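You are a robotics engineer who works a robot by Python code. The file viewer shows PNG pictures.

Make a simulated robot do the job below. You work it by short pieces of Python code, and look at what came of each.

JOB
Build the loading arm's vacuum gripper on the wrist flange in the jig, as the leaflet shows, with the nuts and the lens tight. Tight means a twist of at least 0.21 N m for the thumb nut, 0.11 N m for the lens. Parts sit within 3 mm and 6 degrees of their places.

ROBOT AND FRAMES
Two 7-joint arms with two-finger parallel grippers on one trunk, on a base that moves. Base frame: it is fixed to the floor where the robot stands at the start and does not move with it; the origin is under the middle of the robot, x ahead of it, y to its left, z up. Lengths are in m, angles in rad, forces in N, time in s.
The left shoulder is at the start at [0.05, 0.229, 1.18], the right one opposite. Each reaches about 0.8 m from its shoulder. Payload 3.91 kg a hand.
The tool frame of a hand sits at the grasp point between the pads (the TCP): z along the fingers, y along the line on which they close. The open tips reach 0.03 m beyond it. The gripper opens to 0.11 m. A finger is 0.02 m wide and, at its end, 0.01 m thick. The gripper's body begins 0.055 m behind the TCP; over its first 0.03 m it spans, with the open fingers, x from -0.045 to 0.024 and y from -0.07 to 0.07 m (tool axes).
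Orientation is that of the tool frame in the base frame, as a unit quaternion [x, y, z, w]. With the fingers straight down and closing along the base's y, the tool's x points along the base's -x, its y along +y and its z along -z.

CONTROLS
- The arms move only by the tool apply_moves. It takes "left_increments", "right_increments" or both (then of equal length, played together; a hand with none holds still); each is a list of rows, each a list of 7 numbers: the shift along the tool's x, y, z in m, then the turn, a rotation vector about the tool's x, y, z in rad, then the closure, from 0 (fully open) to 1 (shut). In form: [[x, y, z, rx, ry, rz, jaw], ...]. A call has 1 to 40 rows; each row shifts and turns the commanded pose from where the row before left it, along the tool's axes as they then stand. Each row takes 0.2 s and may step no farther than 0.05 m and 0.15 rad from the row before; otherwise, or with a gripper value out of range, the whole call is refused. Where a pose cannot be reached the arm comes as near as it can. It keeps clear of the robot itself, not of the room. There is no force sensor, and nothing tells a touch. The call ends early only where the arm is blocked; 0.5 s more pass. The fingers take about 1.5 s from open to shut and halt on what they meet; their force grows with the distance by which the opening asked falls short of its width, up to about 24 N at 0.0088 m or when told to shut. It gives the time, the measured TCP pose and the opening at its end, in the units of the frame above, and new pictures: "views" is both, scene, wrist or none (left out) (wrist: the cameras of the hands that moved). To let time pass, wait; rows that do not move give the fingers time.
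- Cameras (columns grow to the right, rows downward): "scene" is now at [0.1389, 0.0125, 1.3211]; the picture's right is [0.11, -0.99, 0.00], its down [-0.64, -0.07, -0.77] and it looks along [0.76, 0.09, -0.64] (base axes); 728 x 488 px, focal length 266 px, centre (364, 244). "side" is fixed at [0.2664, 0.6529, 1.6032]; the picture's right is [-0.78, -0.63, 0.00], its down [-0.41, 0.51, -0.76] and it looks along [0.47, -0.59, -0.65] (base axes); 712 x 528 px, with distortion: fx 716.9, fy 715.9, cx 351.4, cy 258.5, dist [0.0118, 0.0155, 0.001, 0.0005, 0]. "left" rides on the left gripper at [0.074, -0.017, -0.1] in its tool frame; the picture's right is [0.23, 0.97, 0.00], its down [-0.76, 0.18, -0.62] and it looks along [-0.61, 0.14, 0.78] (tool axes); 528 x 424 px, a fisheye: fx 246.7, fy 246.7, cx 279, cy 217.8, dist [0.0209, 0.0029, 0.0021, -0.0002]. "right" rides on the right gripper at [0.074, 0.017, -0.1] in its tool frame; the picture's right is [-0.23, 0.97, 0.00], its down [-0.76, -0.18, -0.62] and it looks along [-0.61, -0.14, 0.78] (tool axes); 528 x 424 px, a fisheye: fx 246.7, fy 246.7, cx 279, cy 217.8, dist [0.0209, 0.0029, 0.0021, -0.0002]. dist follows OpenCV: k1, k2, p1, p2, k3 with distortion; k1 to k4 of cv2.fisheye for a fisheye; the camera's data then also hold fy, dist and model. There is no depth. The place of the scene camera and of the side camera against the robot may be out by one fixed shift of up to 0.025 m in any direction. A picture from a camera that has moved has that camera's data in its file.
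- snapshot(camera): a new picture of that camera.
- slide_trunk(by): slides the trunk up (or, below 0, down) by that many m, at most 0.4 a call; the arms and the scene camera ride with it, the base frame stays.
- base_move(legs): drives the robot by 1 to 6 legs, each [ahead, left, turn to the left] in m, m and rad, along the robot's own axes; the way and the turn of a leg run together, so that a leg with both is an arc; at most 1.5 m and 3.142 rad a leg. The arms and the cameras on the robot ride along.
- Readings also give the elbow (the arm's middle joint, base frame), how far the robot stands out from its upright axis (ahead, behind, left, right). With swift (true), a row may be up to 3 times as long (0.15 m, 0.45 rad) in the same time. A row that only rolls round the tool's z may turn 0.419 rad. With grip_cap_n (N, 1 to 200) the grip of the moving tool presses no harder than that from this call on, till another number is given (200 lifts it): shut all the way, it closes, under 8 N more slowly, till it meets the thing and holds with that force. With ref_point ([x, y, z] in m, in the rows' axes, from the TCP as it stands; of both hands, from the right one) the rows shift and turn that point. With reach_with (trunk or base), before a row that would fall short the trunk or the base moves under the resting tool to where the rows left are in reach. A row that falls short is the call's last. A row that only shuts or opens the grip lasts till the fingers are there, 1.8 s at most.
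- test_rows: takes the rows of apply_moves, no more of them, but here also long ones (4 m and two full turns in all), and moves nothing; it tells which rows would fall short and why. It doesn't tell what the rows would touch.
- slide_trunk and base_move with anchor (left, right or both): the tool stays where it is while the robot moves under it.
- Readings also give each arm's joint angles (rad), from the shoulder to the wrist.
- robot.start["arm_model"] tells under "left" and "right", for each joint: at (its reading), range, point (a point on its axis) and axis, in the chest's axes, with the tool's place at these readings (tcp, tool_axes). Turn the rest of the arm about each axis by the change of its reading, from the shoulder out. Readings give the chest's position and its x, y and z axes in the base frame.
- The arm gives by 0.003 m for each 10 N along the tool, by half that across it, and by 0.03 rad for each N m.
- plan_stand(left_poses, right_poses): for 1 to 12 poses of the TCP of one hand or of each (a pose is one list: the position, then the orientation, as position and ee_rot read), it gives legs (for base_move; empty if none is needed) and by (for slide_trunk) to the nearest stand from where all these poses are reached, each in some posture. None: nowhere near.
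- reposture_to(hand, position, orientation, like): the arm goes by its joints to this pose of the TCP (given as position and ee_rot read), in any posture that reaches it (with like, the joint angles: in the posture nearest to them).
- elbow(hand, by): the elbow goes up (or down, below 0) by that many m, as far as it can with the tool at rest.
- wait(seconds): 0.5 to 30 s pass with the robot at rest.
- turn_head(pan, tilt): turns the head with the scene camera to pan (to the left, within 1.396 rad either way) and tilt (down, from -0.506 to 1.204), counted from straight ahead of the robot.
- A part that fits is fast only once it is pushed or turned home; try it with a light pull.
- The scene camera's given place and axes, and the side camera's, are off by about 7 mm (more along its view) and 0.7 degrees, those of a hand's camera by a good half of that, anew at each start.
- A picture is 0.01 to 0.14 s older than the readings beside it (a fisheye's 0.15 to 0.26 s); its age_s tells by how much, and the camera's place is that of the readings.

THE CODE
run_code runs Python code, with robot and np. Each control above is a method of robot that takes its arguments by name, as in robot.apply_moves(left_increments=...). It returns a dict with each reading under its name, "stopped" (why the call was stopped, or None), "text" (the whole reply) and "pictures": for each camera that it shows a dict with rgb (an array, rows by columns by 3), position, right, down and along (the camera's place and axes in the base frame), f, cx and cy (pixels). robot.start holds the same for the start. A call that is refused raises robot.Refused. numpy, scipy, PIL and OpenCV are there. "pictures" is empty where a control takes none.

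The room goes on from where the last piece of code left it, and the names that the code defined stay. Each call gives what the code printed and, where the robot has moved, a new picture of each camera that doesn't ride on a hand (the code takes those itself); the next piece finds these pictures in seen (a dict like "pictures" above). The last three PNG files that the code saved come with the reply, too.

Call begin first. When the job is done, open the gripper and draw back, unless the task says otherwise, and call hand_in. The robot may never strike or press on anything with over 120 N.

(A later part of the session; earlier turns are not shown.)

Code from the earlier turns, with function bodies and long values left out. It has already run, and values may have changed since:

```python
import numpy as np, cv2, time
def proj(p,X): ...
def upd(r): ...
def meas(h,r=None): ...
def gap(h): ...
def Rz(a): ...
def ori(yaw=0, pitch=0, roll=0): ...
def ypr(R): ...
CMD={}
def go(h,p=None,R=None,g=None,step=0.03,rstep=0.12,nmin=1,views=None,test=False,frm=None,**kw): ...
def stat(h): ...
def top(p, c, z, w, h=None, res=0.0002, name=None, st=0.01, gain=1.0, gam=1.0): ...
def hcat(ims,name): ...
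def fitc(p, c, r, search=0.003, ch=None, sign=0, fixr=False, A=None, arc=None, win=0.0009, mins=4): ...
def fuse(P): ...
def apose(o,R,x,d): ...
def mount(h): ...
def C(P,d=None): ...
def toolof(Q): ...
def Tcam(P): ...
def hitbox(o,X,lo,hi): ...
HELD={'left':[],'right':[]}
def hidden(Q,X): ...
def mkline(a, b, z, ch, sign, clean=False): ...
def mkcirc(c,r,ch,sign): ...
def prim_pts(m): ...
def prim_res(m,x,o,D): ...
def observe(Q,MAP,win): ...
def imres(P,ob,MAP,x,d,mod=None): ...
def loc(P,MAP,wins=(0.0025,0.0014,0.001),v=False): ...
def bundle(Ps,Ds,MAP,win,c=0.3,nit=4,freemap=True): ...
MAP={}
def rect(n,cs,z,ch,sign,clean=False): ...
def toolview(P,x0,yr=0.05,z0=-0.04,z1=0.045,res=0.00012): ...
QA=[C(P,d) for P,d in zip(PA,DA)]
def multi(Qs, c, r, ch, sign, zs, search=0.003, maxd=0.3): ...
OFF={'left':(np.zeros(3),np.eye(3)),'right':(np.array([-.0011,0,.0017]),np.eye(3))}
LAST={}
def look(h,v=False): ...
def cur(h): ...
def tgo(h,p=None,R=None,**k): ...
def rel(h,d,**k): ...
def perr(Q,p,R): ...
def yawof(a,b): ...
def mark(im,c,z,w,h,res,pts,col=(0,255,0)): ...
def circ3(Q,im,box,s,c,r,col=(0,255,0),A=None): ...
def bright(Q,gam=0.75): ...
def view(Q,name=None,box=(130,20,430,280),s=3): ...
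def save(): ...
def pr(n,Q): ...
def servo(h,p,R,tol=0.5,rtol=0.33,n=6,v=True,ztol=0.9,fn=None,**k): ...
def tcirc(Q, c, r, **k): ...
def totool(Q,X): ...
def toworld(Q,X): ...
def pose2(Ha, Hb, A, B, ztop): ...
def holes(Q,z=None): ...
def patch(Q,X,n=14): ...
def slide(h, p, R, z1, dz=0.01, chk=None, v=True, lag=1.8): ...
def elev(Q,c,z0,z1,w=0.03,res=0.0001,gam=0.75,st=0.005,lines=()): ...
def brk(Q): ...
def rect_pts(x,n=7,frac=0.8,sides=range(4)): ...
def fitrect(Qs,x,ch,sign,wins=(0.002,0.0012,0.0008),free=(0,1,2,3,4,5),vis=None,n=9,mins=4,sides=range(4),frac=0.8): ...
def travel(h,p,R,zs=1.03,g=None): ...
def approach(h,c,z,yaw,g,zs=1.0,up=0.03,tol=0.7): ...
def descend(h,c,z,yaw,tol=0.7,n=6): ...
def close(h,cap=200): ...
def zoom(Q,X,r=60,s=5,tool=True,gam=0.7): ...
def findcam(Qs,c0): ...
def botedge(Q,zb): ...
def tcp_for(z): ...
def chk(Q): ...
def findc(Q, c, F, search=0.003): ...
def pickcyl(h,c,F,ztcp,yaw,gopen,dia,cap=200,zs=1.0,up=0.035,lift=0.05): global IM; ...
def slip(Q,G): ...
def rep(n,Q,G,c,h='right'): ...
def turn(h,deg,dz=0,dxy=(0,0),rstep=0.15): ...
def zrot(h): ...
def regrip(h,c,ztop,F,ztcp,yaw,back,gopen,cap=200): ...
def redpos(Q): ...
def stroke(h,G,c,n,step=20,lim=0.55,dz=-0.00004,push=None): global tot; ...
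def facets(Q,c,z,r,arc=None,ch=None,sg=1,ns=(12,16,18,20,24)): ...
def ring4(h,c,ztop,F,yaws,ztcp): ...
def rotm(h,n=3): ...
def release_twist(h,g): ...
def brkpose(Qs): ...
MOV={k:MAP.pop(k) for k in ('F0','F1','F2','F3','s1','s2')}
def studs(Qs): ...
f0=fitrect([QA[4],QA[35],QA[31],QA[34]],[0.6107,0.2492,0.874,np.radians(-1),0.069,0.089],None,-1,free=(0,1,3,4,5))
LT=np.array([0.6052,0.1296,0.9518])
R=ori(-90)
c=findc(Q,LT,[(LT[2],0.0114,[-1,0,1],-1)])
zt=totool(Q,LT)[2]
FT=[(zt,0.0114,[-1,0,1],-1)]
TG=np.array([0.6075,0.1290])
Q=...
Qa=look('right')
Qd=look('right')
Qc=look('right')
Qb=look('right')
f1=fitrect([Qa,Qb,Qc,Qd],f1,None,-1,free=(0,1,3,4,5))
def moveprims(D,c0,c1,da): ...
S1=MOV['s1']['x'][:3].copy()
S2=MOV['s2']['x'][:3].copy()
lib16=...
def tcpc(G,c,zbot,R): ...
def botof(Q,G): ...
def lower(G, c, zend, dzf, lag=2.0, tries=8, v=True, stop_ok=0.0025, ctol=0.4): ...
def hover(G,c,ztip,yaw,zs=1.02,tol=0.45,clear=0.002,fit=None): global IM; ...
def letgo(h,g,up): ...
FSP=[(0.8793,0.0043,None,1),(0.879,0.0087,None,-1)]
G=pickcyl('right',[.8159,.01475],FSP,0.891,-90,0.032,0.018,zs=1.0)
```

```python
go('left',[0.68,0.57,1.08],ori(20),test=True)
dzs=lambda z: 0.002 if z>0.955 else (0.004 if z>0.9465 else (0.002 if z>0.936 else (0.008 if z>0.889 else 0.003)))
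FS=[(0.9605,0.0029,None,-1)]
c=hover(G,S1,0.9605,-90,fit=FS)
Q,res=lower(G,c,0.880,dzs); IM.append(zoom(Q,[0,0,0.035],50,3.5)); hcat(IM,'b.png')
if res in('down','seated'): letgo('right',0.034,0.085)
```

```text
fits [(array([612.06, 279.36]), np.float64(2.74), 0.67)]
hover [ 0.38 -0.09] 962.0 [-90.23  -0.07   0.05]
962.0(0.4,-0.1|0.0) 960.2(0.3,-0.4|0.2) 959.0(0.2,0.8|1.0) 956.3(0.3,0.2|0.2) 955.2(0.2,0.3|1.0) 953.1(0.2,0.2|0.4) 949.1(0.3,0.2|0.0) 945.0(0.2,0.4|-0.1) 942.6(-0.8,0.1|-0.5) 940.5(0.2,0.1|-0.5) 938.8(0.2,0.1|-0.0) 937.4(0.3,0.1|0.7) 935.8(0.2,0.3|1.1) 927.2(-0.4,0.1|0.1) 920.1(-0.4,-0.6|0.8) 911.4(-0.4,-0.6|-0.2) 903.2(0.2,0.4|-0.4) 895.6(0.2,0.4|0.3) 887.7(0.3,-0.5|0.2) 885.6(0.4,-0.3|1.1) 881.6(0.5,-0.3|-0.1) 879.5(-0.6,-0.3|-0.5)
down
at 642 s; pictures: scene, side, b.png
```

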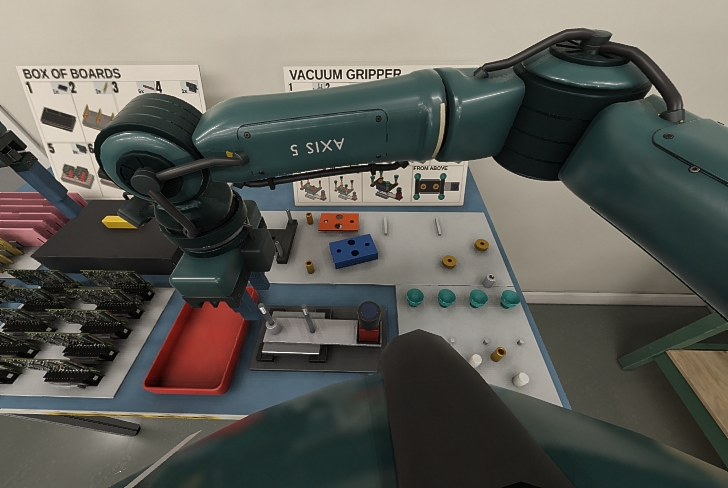

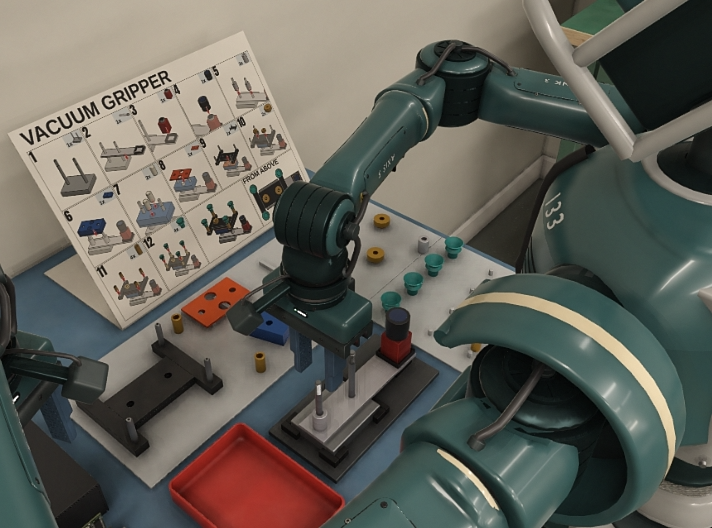

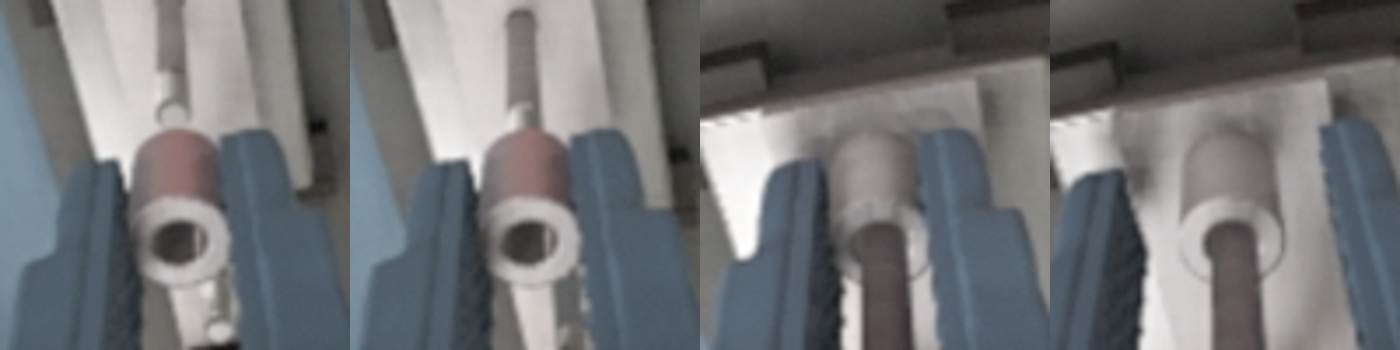

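```python
G=pickcyl('right',[.7123,-.0973],FSP,0.891,-10,0.032,0.018,zs=1.01); print(G['c'],G['c0'])
c=hover(G,S2,0.9605,-90,fit=FS)
Q,res=lower(G,c,0.880,dzs); IM.append(zoom(Q,[0,0,0.035],50,3.5)); hcat(IM,'b.png')
if res in('down','seated'): letgo('right',0.034,0.085)
```

```text
fits [(array([712.55, -97.88]), np.float64(4.34), 1.0), (array([712.41, -97.85]), np.float64(8.93), 0.81)]
at grasp [ 0.09 -0.04  0.44] [ 0.14 -0.06  0.07]
   fits [(array([712.08, -97.75]), np.float64(4.43), 1.0), (array([712.08, -97.79]), np.float64(9.1), 0.9)]
gap 0.0166 T [ 0.7126 -0.098   0.8914] [-9.92  0.03  0.14]
   fits [(array([-0.24,  0.26]), np.float64(4.39), 0.88), (array([0.73, 0.11]), np.float64(8.39), 0.6)]
   fits [(array([-0.31,  0.22]), np.float64(4.4), 1.0), (array([0.75, 0.22]), np.float64(8.31), 0.62)]
[-0.0002  0.0002] [-0.0001  0.0002]
   fits [(array([610.27, 219.64]), np.float64(2.45), 0.85)]
hover [ 0.21 -0.51] 962.6 [-90.    -0.08   0.24]
962.6(0.2,-0.5|0.0) 960.6(0.2,0.6|0.0) 959.5(-0.5,1.5|0.9) 959.5(-0.6,1.4|2.8) 959.4(-0.2,1.4|2.6) 957.9(0.5,0.2|1.0) 956.4(0.4,0.3|1.1) 953.8(0.4,-1.3|0.0) 949.9(0.3,-1.4|0.1) 945.0(-0.9,-0.3|-0.9) 942.5(0.7,-0.4|-1.4) 940.5(-0.1,-0.3|-0.9) 939.3(-0.2,-0.3|0.5) 937.3(-0.2,-0.4|0.5) 936.2(-0.1,0.1|1.3) 933.2(-0.1,0.0|0.3) 925.9(0.5,-0.1|0.6) 918.3(0.3,-1.0|1.0) 909.5(0.1,0.1|-0.1) 902.6(0.7,0.1|0.9) 893.5(0.3,0.4|-0.6) 886.4(0.4,0.5|0.5) 882.3(0.3,0.5|-0.6) 880.3(0.3,0.5|0.3)
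down
at 704 s; pictures: scene, side, a.png, b.png
```

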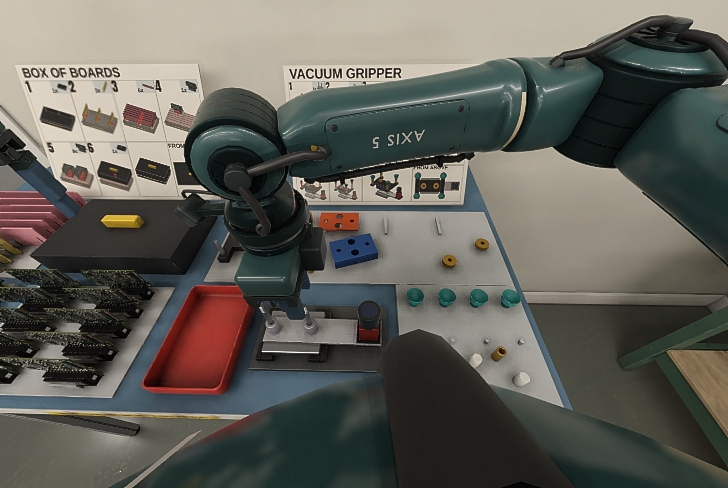

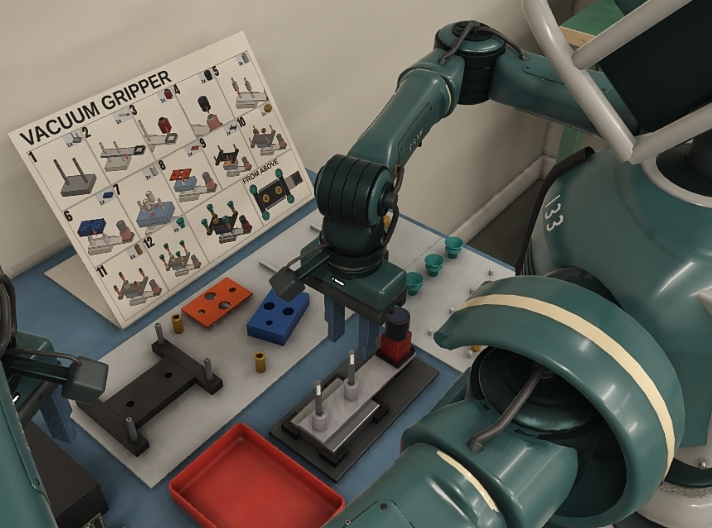

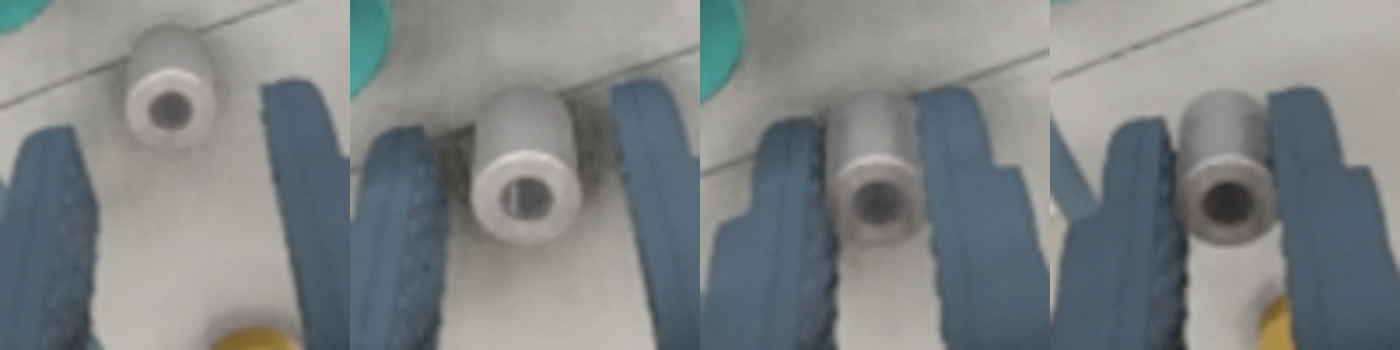

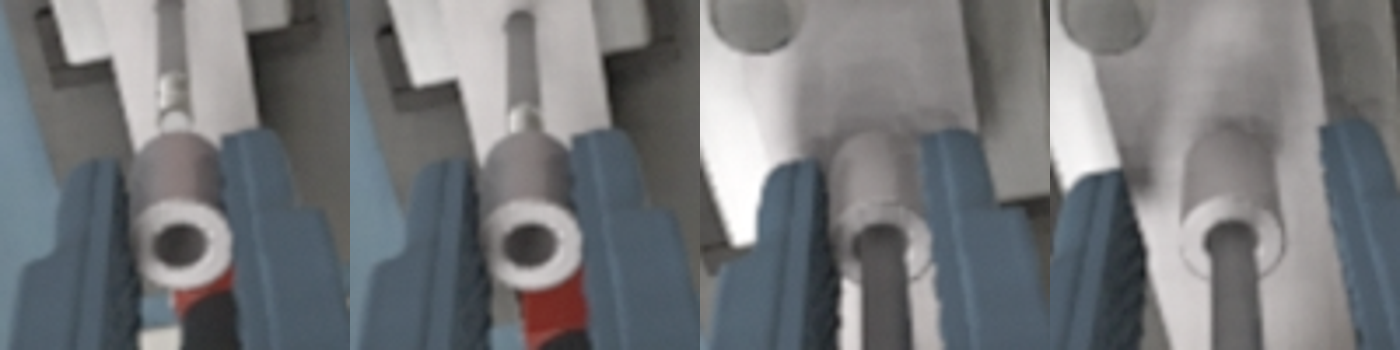

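```python
lib17 = r'''
def fitH(Q,HS,search=0.002):
    # HS: list of (xyz, r, ch, sign); rigid 2D fit of the circles found; returns shift of the mean and turn
    A=[];B=[]
    for c,r,ch,sg in HS:
        if not Q.get('tool') and hidden(Q,np.array([c]))[0]: continue
        f=fitc(Q,c,r,search=search,ch=ch,sign=sg)
        if f['inl']>=0.55 and abs(f['r']-r)<0.0006: A.append(np.array(c[:2])); B.append(f['c'][:2])
    assert len(A)>=2,'holes not found'
    A=np.array(A);B=np.array(B); a=A-A.mean(0);b=B-B.mean(0); th=np.arctan2((a[:,0]*b[:,1]-a[:,1]*b[:,0]).sum(),(a*b).sum()); Rm=Rz(th)[:2,:2]
    out=[(np.r_[Rm@(np.array(c[:2])-A.mean(0))+B.mean(0),c[2]],r,ch,sg) for c,r,ch,sg in HS]
    print('   holes',len(A),'shift',np.round(((out[0][0]+out[1][0])-(np.array(HS[0][0])+HS[1][0]))[:2]*500,2),'turn',round(np.degrees(th),2),'res',np.round(np.abs(b-a@Rm.T).max()*1000,2))
    return out
def midH(HS): return (HS[0][0]+HS[1][0])/2
def TT(Q):
    T=Tcam(Q); T['tool']=True; return T
def pick2(h,HS,ztcp,gopen,width,zbot,flip=False,zs=1.0,up=0.035,lift=0.05,box=(0.047,0.03),cap=200,keys=()):
    global IM
    yw=lambda HS: yawof(HS[1][0],HS[0][0])
    for k in keys: MAP.pop(k,None)
    Q=approach(h,midH(HS),ztcp,yw(HS),gopen,zs=zs,up=up); IM=[zoom(Q,[0,0,0.02],100,1.8)]
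    H2=fitH(Q,HS,0.003); assert np.linalg.norm(midH(H2)-midH(HS))<0.0025
    Q=descend(h,midH(H2),ztcp,yw(H2)); IM.append(zoom(Q,[0,0,0.02],100,1.8))
    H3=fitH(Q,H2); assert np.linalg.norm(midH(H3)-midH(H2))<0.002
    Q=close(h,cap); IM.append(zoom(Q,[0,0,0.02],100,1.8)); assert abs(gap(h)-width)<0.003,'gap'
    HT=[(totool(Q,c),r,ch,sg) for c,r,ch,sg in H3]; zb=Q['T'][0][2]-zbot; HT=fitH(TT(Q),HT)
    rel(h,[0,0,0.012],step=0.004); rel(h,[0,0,lift-0.012],step=0.015)
    HELD[h]=[([-box[0],-box[1],HT[0][0][2]-0.002],[box[0],box[1],zb+0.002])]
    Q=look(h); IM.append(zoom(Q,[0,0,0.02],100,1.8)); hcat(IM,'a.png'); HT=fitH(TT(Q),HT)
    d=HT[0][0]-HT[1][0]
    return dict(c=midH(HT)[:2],HT=HT,zb=zb,h=h,ang=np.degrees(np.arctan2(d[1],d[0])))
'''
open('lib17.py','w').write(lib17); exec(lib17)
HB=[(MAP[k]['x'][:3].copy(),MAP[k]['x'][3]+0.0001,[0,0,1],1) for k in ('b1','b2','b3','b4')]
G=pick2('right',HB,0.890,0.072,0.055,0.854,zs=1.01,keys=('b1','b2','b3','b4')); print(G['c'],G['zb'],G['ang'])
```

```text
holes 4 shift [-0.17  0.05] turn 0.02 res 0.04
at grasp [-0.05  0.31  0.09] [-0.21  0.19 -0.1 ]
   holes 4 shift [-0.02  0.04] turn 0.11 res 0.14
gap 0.0559 T [0.7871 0.1607 0.8901] [-73.23   0.32   0.21]
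   holes 4 shift [-0.02 -0.2 ] turn 0.11 res 0.1
   holes 4 shift [-0.01 -0.02] turn -0.03 res 0.08
[-0.0004  0.0001] 0.03608820721470918 -0.13707847511929863
at 717 s; pictures: scene, side, a.png
```

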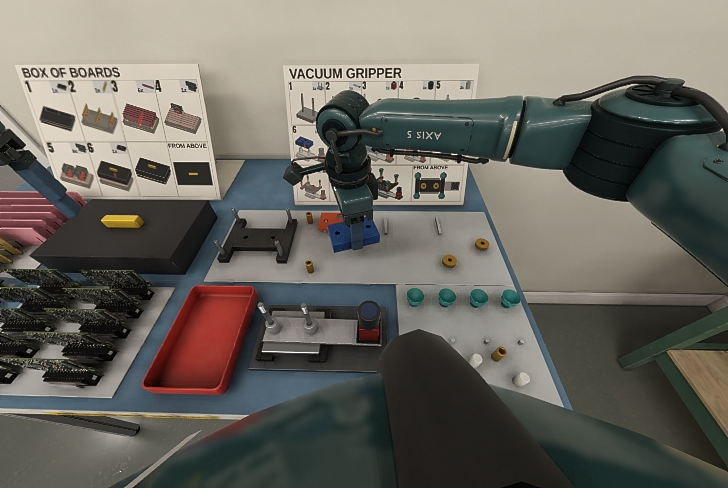

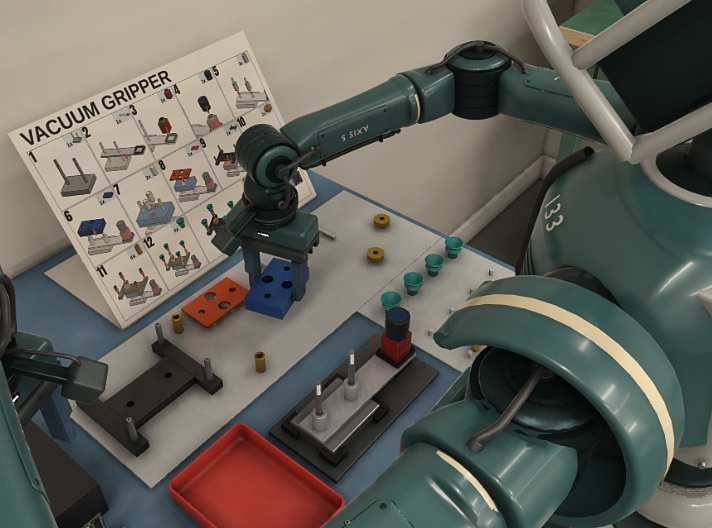

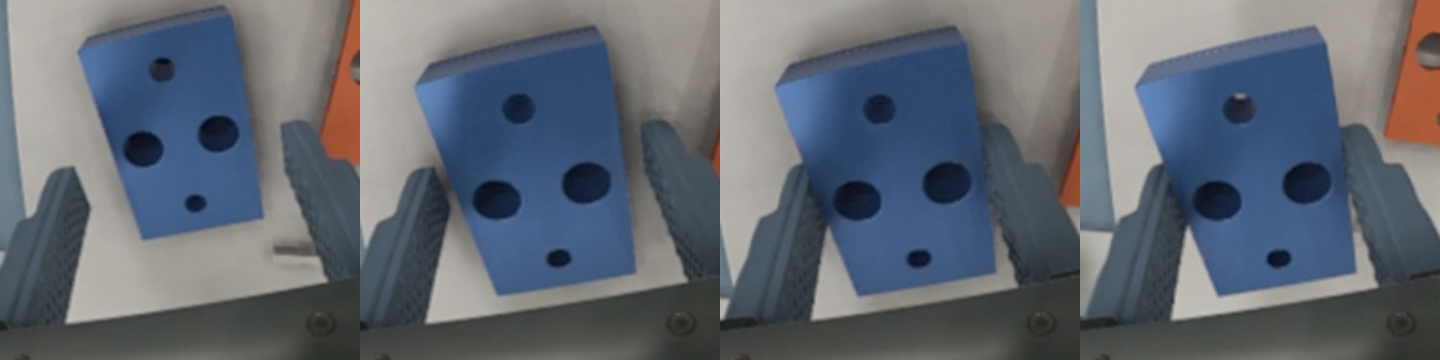

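```python
SM=(S1+S2)/2; YS=yawof(S2,S1)
# tool y is mirrored against the base, so a turn in the tool frame counts the other way round
yaw=YS+G['ang']; R=ori(yaw); d=R@(G['HT'][0][0]-G['HT'][1][0]); print(YS,yawof([0,0,0],d))
dzb=lambda z: 0.0015 if z>0.956 else (0.004 if z>0.9465 else (0.0015 if z>0.937 else (0.007 if z>0.914 else 0.003)))
c=hover(G,SM,0.9605,yaw,clear=0.0015)
Q,res=lower(G,c,0.9045,dzb,lag=1.7); IM=[zoom(Q,[0,0,0.02],100,2.5)]; hcat(IM,'b.png')
if res in('down','seated'):
    letgo('right',0.072,0.07)
```

```text
-91.6276738992456 -91.6276738992456
hover [ 0.19 -0.28] 962.4 [-91.51   0.11   0.15]
962.4(0.2,-0.3|0.0) 961.2(0.1,-0.2|0.2) 959.1(-0.8,0.0|-0.3) 957.7(0.3,0.2|-0.2) 956.6(0.4,0.0|0.3) 955.3(0.5,0.1|0.4) 951.7(0.8,0.3|0.8) 946.0(-0.7,-0.1|-1.2) 945.5(-0.6,-0.2|-0.2) 944.2(-0.7,0.0|0.1) 943.1(-0.6,-0.0|0.4) 941.2(0.4,-0.6|0.0) 940.5(0.5,-0.8|0.8) 939.0(0.4,0.6|0.6) 937.9(0.6,0.3|0.7) 935.1(-0.0,-0.5|-0.9) 927.7(-0.3,0.9|-1.3) 920.8(-0.1,1.0|-0.8) 914.2(0.2,-0.1|0.3) 907.9(-0.1,-0.2|1.0) 904.6(-0.4,-0.1|0.1)
down
at 753 s; pictures: scene, side, b.png
```

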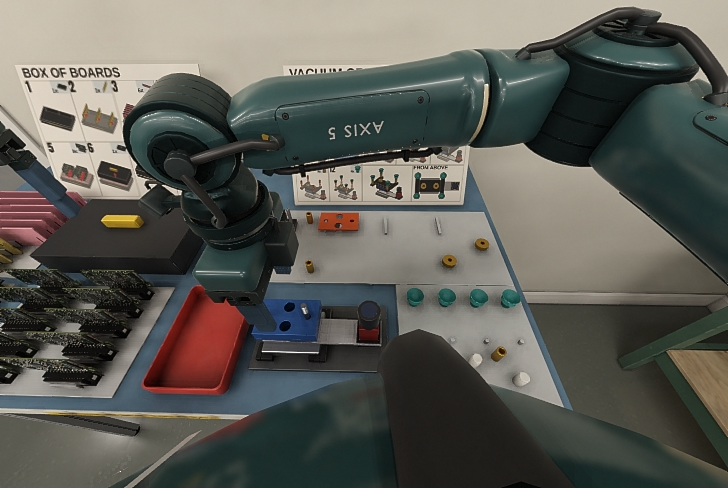

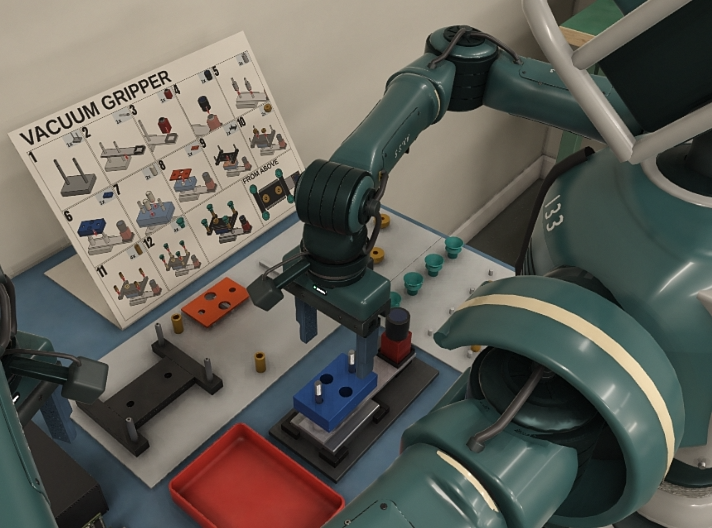

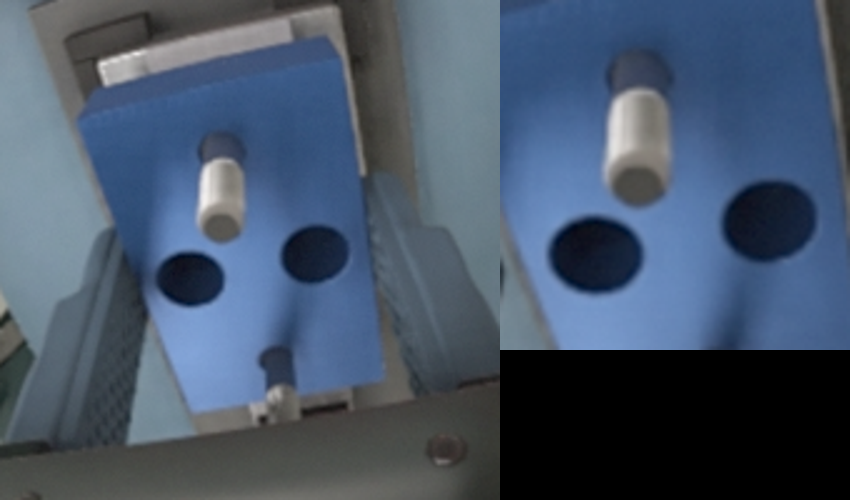

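```python
BV=[look('right')]
for p_,y in [([0.61,0.19,1.01],-91),([0.685,0.25,1.01],0),([0.64,0.25,1.01],0),([0.64,0.28,1.01],-180)]:
    try: tgo('right',p_,ori(y),test=True); BV.append(look('right'))
    except Exception as e: print(e)
ux=np.array([np.cos(np.radians(YS+90)),np.sin(np.radians(YS+90)),0])
FH=[]
for sg in (1,-1):
    m=multi(BV,SM+sg*0.015*ux,0.008,[0,0,1],1,[0.9265]); print(m); FH.append(m[1]/1000)
tgo('right',[0.66,0.05,1.02],ori(-90),test=True)
def trunk(by):
    a={h:meas(h)[0] for h in CMD}; r=upd(robot.slide_trunk(by=by))
    for h in CMD: CMD[h]=(CMD[h][0]+[0,0,by],CMD[h][1]); stat(h)
    print(r['chest position'],r['trunk travel left (down, up)'])
trunk(0.09)
Q=look('right',True); print(OFF['right'])
```

```text
(5, array([625.64, 248.32, 926.39]), np.float64(7.91), np.float64(0.22))
(5, array([595.68, 249.1 , 926.5 ]), np.float64(7.96), np.float64(0.14))
left [0.6814 0.571  1.1704] [19.92 -0.09  0.13] err [1.4 1.  0.4] [ 0.09  0.13 -0.08] gap 0.0902 q [1.637, 1.459, -1.347, 1.813, -1.492, 1.852, -2.433]
right [0.6593 0.0504 1.1098] [-89.84   0.08  -0.08] err [-2.7 -0.7  1.7] [ 0.12 -0.16 -0.33] gap 0.0719 q [1.667, 0.534, -1.564, 2.073, -1.47, 1.583, -0.03]
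[0.3038, 0.1185, 1.2686] [-0.49, 0.013]
loc n 231 / 234 med 0.14 d [-0.32 -0.37  0.18] [-0.04  0.04  0.03] sd [0.31 0.31 0.14]
(array([-0.002 , -0.0012,  0.0021]), array([[ 1.    ,  0.0061, -0.0022],
       [-0.0061,  1.    , -0.0023],
       [ 0.0022,  0.0023,  1.    ]]))
at 771 s; pictures: scene, side
```

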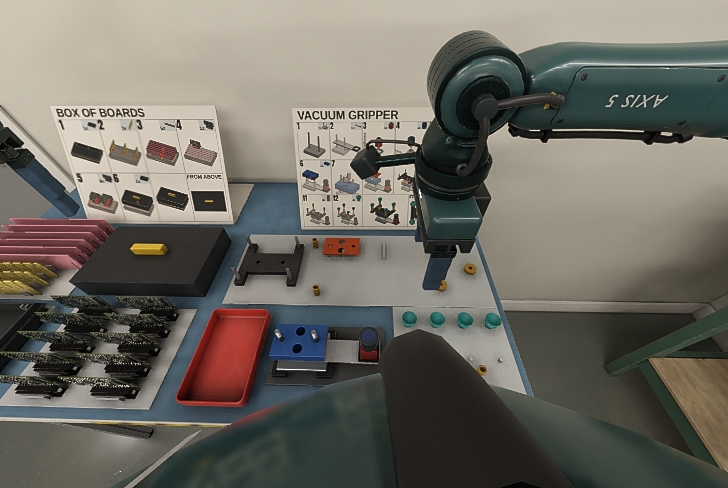

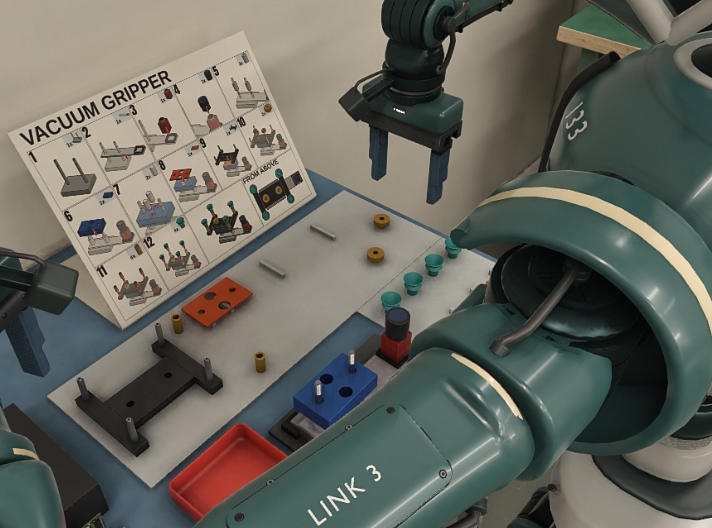

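```python
FF=[(0.8809,0.0067,None,-1)]
G=pickcyl('right',[.5672,-.0305],FF,0.899,-90,0.028,0.014,zs=0.99,lift=0.06); print(G['c'],G['c0'],G['zb'])
```

```text
fits [(array([567.08, -30.19]), np.float64(6.91), 0.75)]
at grasp [-0.41 -0.13 -0.84] [0.05 0.01 0.18]
   fits [(array([566.98, -29.  ]), np.float64(6.43), 0.88)]
gap 0.014 T [ 0.5666 -0.0303  0.8981] [-89.82  -0.05  -0.01]
   fits [(array([1.45, 0.22]), np.float64(6.35), 0.67)]
   fits [(array([1.56, 0.15]), np.float64(6.32), 0.71)]
[0.0016 0.0002] [0.0015 0.0002] 0.04413271356256232
at 784 s; pictures: scene, side, a.png
```

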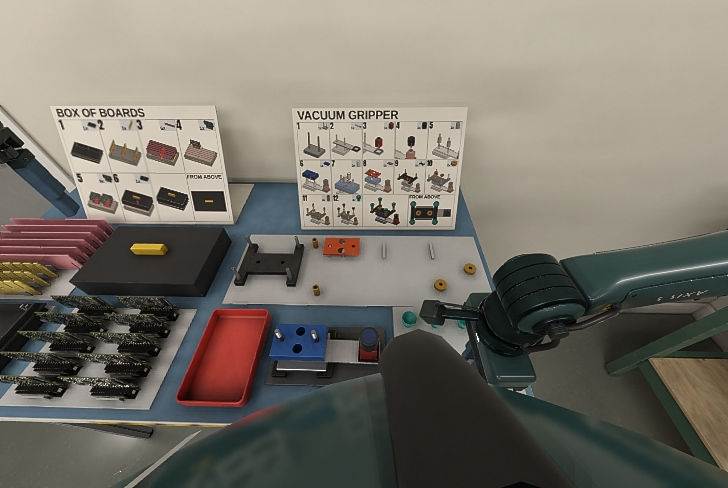

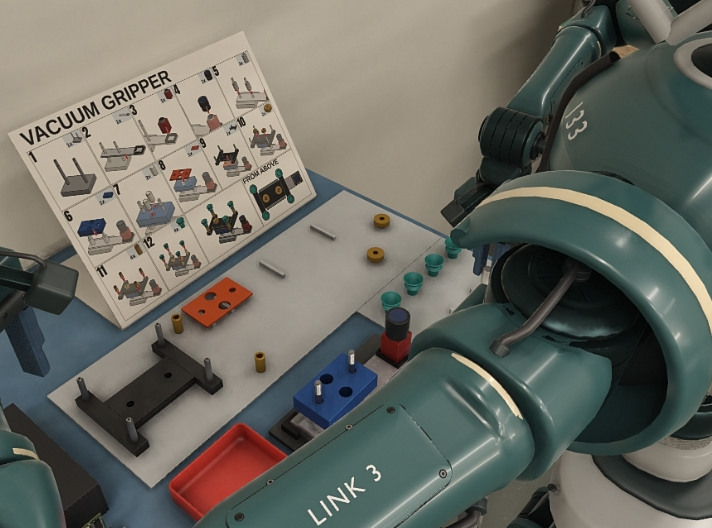

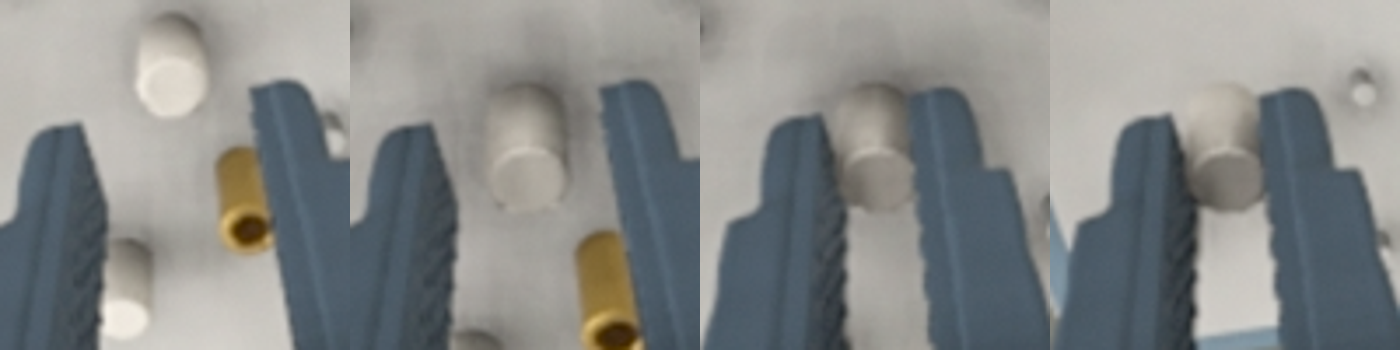

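```python
R=ori(-91.6); G['c']=np.array([0.0,0.0002]); cc=np.array([0.611,0.249])
travel('right',tcpc(G,cc+[-0.0,0.0],0.945,R),R,1.02)
Q=look('right',True); T=TT(Q); zt=G['FT'][0][0]
def silh(T,c,zt,zb,r,ch,sg):
    a=fitc(T,np.r_[c,zt+0.001],r,search=0,ch=ch,sign=sg,arc=[(115,245)],fixr=True,win=0.002); b=fitc(T,np.r_[c,zb-0.001],r,search=0,ch=ch,sign=sg,arc=[(-65,50)],fixr=True,win=0.002)
    print('top arc',np.round(a['c']*1000,2),a['inl'],'bottom arc',np.round(b['c']*1000,2),b['inl']); return a,b
a,b=silh(T,G['c'],zt,G['zb'],0.0075,[1,0,0],-1)
print(fitc(T,np.r_[G['c'],zt],0.0063,search=0.002))
im=zoom(Q,[0,0,0.03],40,9); u=np.round(proj(T,[0,0,0.03])[0]).astype(int); box=np.array([u[0]-40,u[1]-40,0,0])
circ3(T,im,box,9,np.r_[G['c'],zt+0.001],0.0075); circ3(T,im,box,9,np.r_[G['c'],G['zb']-0.001],0.0075,(255,0,0)); im.save('a.png')
```

```text
loc n 198 / 225 med 0.23 d [-0.26 -0.84  0.06] [-0.06 -0.01 -0.  ] sd [0.2  0.24 0.17]
top arc [ 0.49 -0.8  18.23] 0.54 bottom arc [-0.74 -0.36 43.13] 0.91
{'c': array([0.0001, 0.0003, 0.0172]), 'r': np.float64(0.006122080258006571), 'inl': np.float64(0.71), 'rms': 0.15, 's': 28.0, 'uv': array([284.3663, 194.278 ])}
at 789 s; pictures: scene, side, a.png
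```

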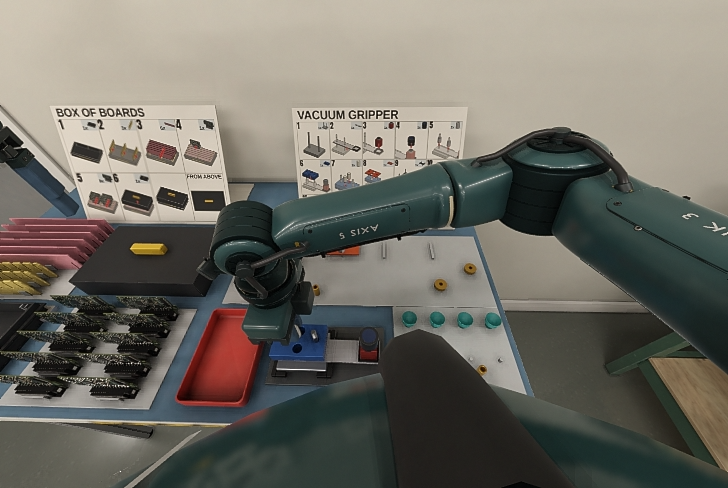

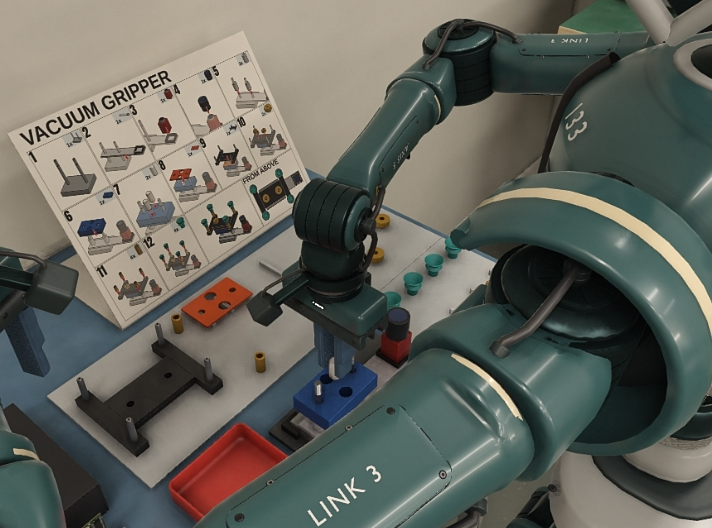

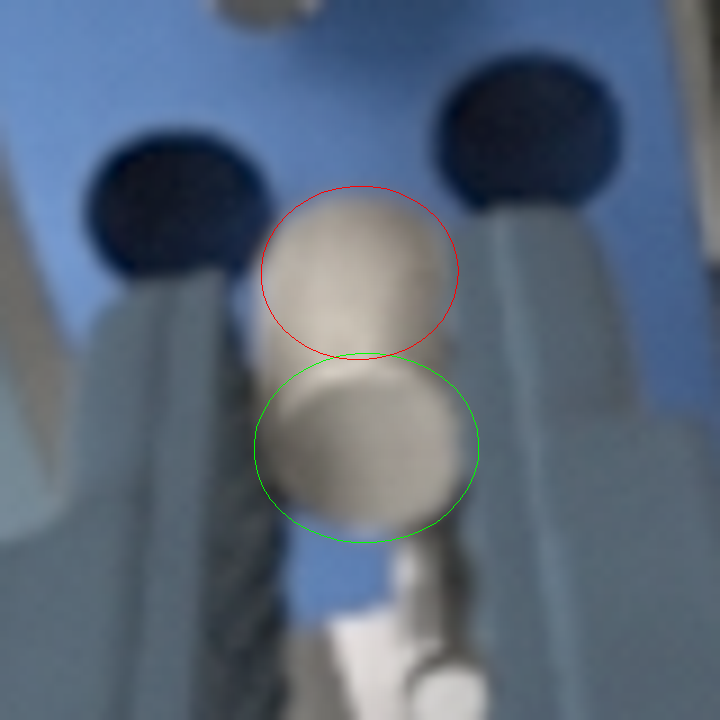

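```python
dzf=lambda z: 0.002 if z>0.921 else 0.003
def putfilter(G,c):
    c=hover(G,c,0.9265,-91.6,zs=0.99,fit=None)
    Q,res=lower(G,c,0.9265+0.0012-(G['zb']-0.03),dzf); IM.append(zoom(Q,[0,0,0.035],50,3.5)); hcat(IM,'b.png')
    if res in('down','seated'): letgo('right',0.021,0.05)
    return res
putfilter(G,FH[0])
```

```text
hover [-0.14 -0.48] 928.6 [-91.51   0.1   -0.15]
928.6(-0.1,-0.5|0.0) 925.4(-0.1,-0.4|-1.2) 923.6(-0.8,-0.4|-1.0) 921.2(-0.8,-0.4|-0.9) 919.1(0.1,-0.5|-0.5) 917.2(0.1,-0.3|0.9) 914.2(0.0,0.8|0.5)
down
at 803 s; pictures: scene, side, b.png
```

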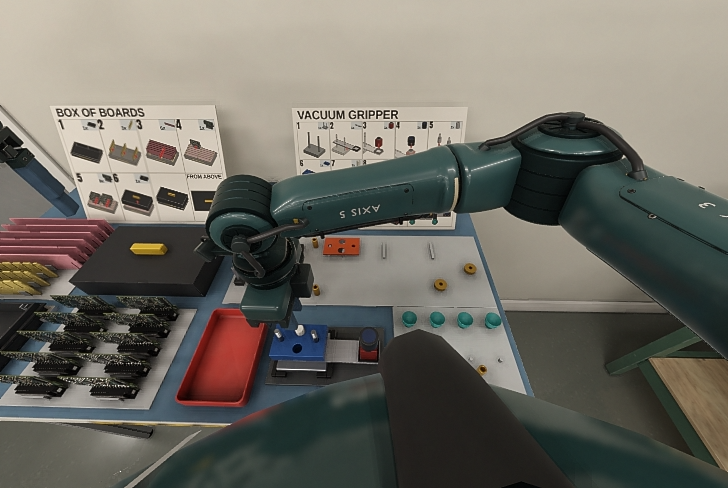

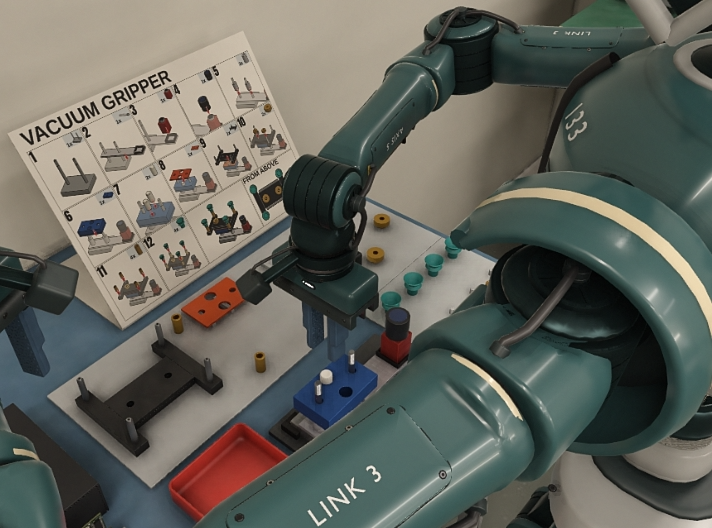

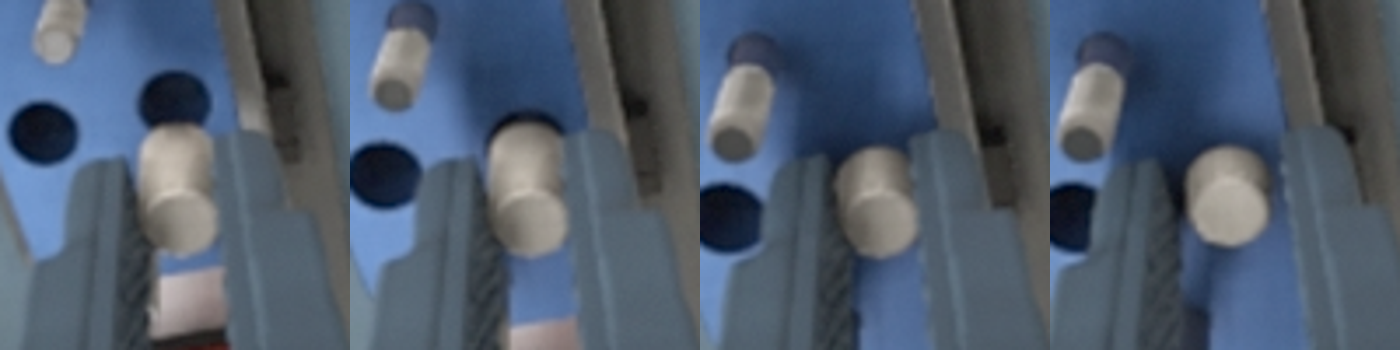

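```python
tgo('right',[0.60,0.02,1.01],ori(-90),test=True)
c=np.array([.5415,-.0893]); h='right'
Q=approach(h,c,0.899,-90,0.028,zs=0.945,up=0.035); IM=[zoom(Q,[0,0,0.02],50,3.5)]
c2=findc(Q,c,FF); assert np.linalg.norm(c2-c)<0.0015; c2=(c+c2)/2
Q=descend(h,c2,0.899,-90); IM.append(zoom(Q,[0,0,0.02],50,3.5))
Q=close(h); IM.append(zoom(Q,[0,0,0.02],50,3.5)); assert abs(gap(h)-0.014)<0.002
t=totool(Q,np.r_[c2,0.8809]); G=dict(c=np.array([t[0],0.0002]),zb=Q['T'][0][2]-0.854,FT=[(t[2],0.0062,None,0)],h=h); print(G)
rel(h,[0,0,0.012],step=0.004); rel(h,[0,0,0.04],step=0.015); HELD[h]=[([-.009,-.009,0.014],[.009,.009,0.047])]
tgo('right',[0.60,0.02,0.97],ori(-90),test=True)
R=ori(-91.6); travel('right',tcpc(G,cc+[-0.003,0],0.948,R),R,1.02); Q=look(h); IM.append(zoom(Q,[0,0,0.02],50,3.5)); hcat(IM,'a.png')
print(fitc(TT(Q),np.r_[G['c'],t[2]],0.0062,search=0.0015)); silh(TT(Q),G['c'],t[2],G['zb'],0.0075,[1,0,0],-1)
```

```text
fits [(array([541.25, -89.4 ]), np.float64(6.61), 0.69)]
at grasp [-0.17 -0.64 -0.18] [-0.14 -0.13  0.11]
gap 0.0135 T [ 0.5406 -0.09    0.8989] [-89.9    0.06  -0.38]
{'c': array([0.0007, 0.0002]), 'zb': np.float64(0.04486618489444538), 'FT': [(np.float64(0.01796009597091196), 0.0062, None, 0)], 'h': 'right'}
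{'c': array([0.    , 0.0003, 0.018 ]), 'r': np.float64(0.006162168198944306), 'inl': np.float64(0.5), 'rms': 0.113, 's': 27.1, 'uv': array([284.3028, 193.7928])}
top arc [ 0.79 -0.03 18.96] 0.46 bottom arc [-0.81 -0.15 43.87] 0.91
at 824 s; pictures: scene, side, a.png
```

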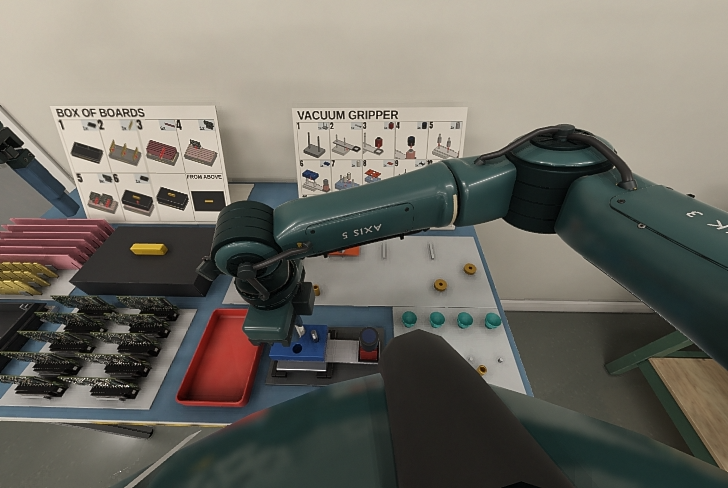

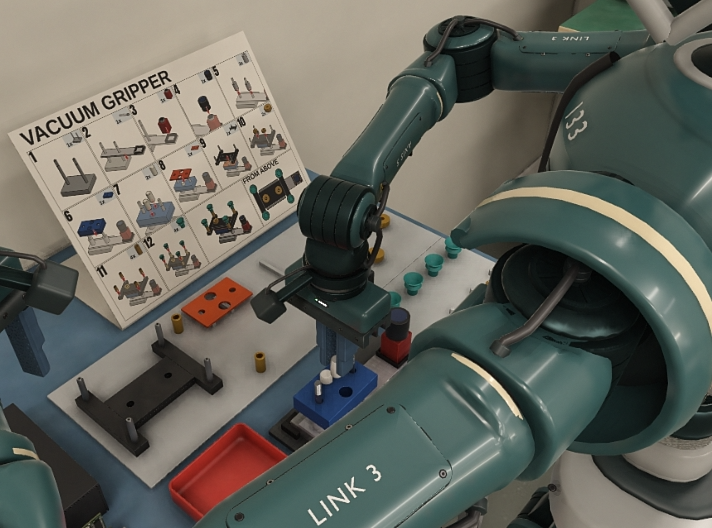

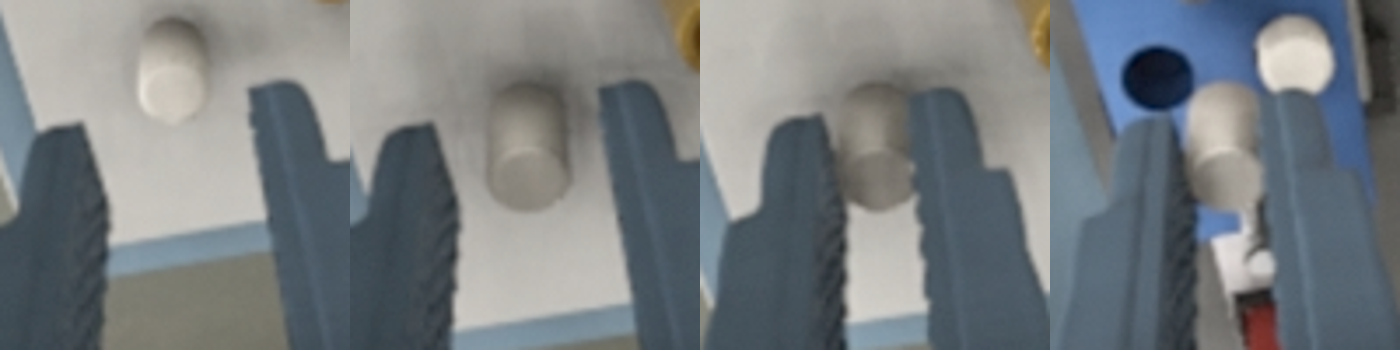

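```python
G['c']=np.array([0.0002,0.0002])
c=hover(G,FH[1],0.9265,-91.6,zs=0.99,fit=None)
Q,res=lower(G,c,0.9265+0.0012-(G['zb']-0.03),dzf); IM.append(zoom(Q,[0,0,0.035],50,3.5)); hcat(IM,'b.png')
if res in('down','seated'):
    letgo('right',0.019,0.052)
    go('right',g=0.05)
    BV=[look('right')]
    for p_,y in [([0.61,0.19,1.01],-91),([0.685,0.25,1.01],0),([0.63,0.25,1.01],0),([0.62,0.27,1.01],-180)]:
        try: tgo('right',p_,ori(y),test=True); BV.append(look('right'))
        except Exception as e: print(e)
    for k in (0,1): print(multi(BV,FH[k],0.0066,[1,0,0],-1,[0.937]),multi(BV,FH[k],0.0061,None,0,[0.937]))
    tgo('right',[0.66,0.05,1.02],ori(-90),test=True)
    hcat([top(q,SM,0.937,0.06,0.07,res=0.0002) for q in BV],'a.png')
```

```text
hover [-0.04 -0.32] 929.0 [-91.39   0.25  -0.24]
929.0(-0.0,-0.3|0.0) 926.8(0.8,-0.2|-0.2) 924.9(-0.1,-0.1|-0.2) 922.1(0.3,-0.1|-0.9) 920.1(-0.5,-0.1|-0.7) 917.0(0.3,-0.1|-0.4) 913.4(0.0,0.8|-0.7) 912.4(-0.5,0.7|-0.3)
down
(5, array([625.6 , 249.02, 936.8 ]), np.float64(6.96), np.float64(0.32)) (3, array([625.63, 248.87, 936.77]), np.float64(6.9), np.float64(0.1))
(4, array([595.21, 249.45, 936.81]), np.float64(7.06), np.float64(0.25)) (3, array([595.08, 249.42, 936.65]), np.float64(7.0), np.float64(0.2))
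at 862 s; pictures: scene, side, b.png, a.png
```

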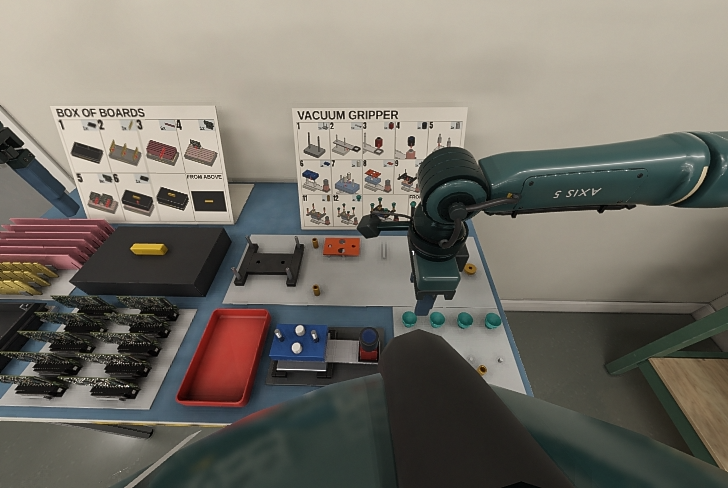

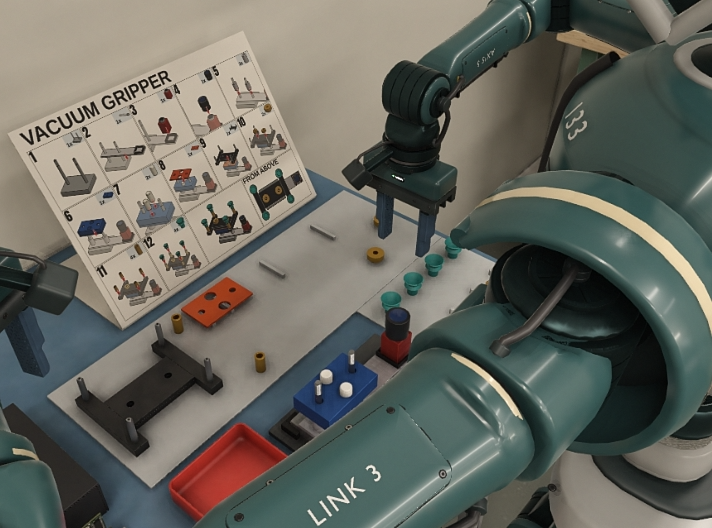

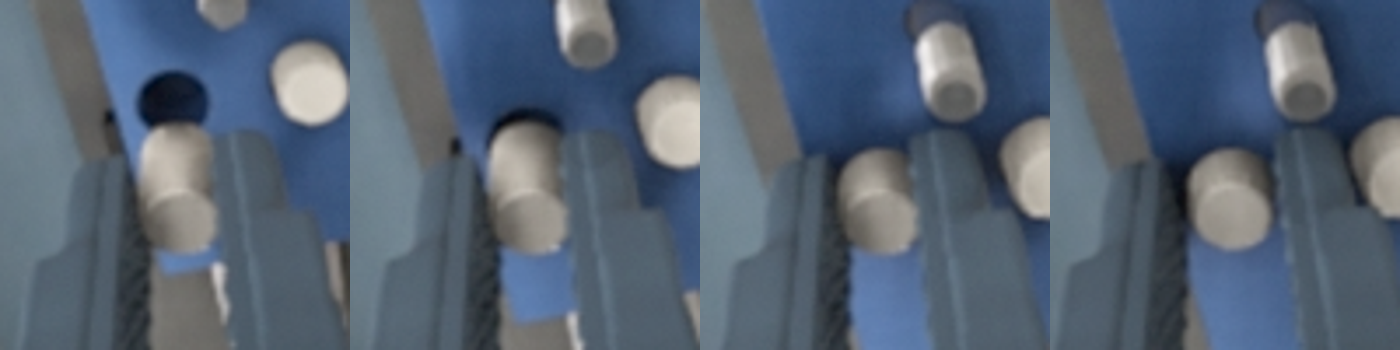

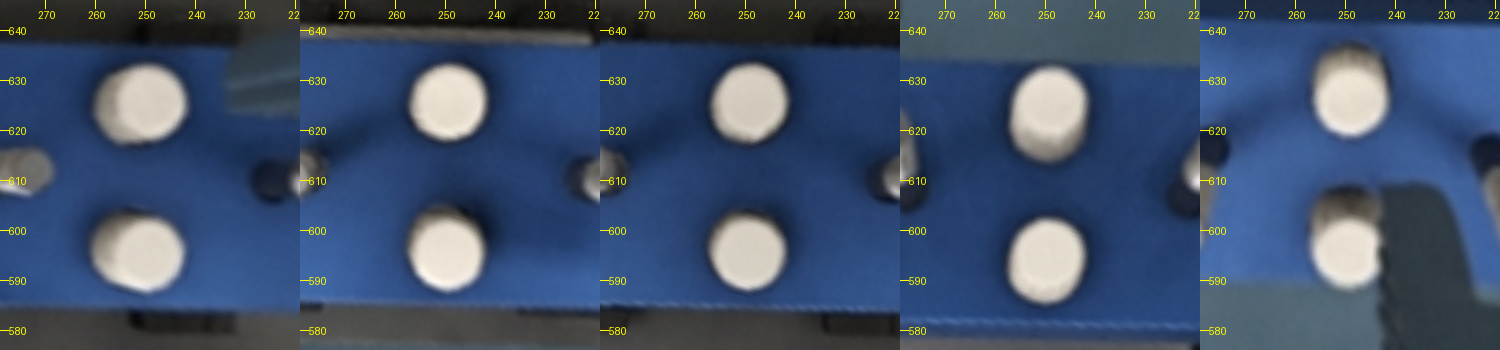

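```python
R=ori(-91.6)
for k in (0,1):
    travel('right',np.r_[FH[k][:2],0.975],R,1.01,g=0.0); Q=servo('right',np.r_[FH[k][:2],0.970],R,tol=1,v=False); o=[]
    for i in range(5):
        rel('right',[0,0,-0.0018]); Q=look('right'); o.append((round(Q['T'][0][2]*1000-30,1),round(OFF['right'][0][2]*1000,1)))
    print(k,[(float(a),float(b)) for a,b in o]); rel('right',[0,0,0.045],step=0.012)
tgo('right',[0.70,-0.1,1.02],ori(-90),g=0.05,test=True)
trunk(-0.10)
```

```text
0 [(938.5, 0.9), (936.3, 0.5), (935.8, 1.8), (935.4, 3.2), (935.4, 5.0)]
1 [(937.9, 0.2), (935.7, -0.1), (935.4, 1.4), (935.3, 3.1), (935.4, 4.9)]
left [0.6815 0.5713 1.0712] [19.92 -0.09  0.13] err [1.5 1.3 1.2] [ 0.09  0.13 -0.08] gap 0.0902 q [1.653, 1.461, -1.367, 1.813, -1.492, 1.847, -2.433]
right [ 0.6979 -0.0994  0.9189] [-89.68  -0.4    0.08] err [-2.8 -1.1  3.8] [ 0.17 -0.28 -0.33] gap 0.0503 q [1.546, 0.976, -1.754, 2.063, -1.679, 1.393, -0.475]
[0.3039, 0.1176, 1.1697] [-0.39, 0.113]
at 888 s; pictures: scene, side
```

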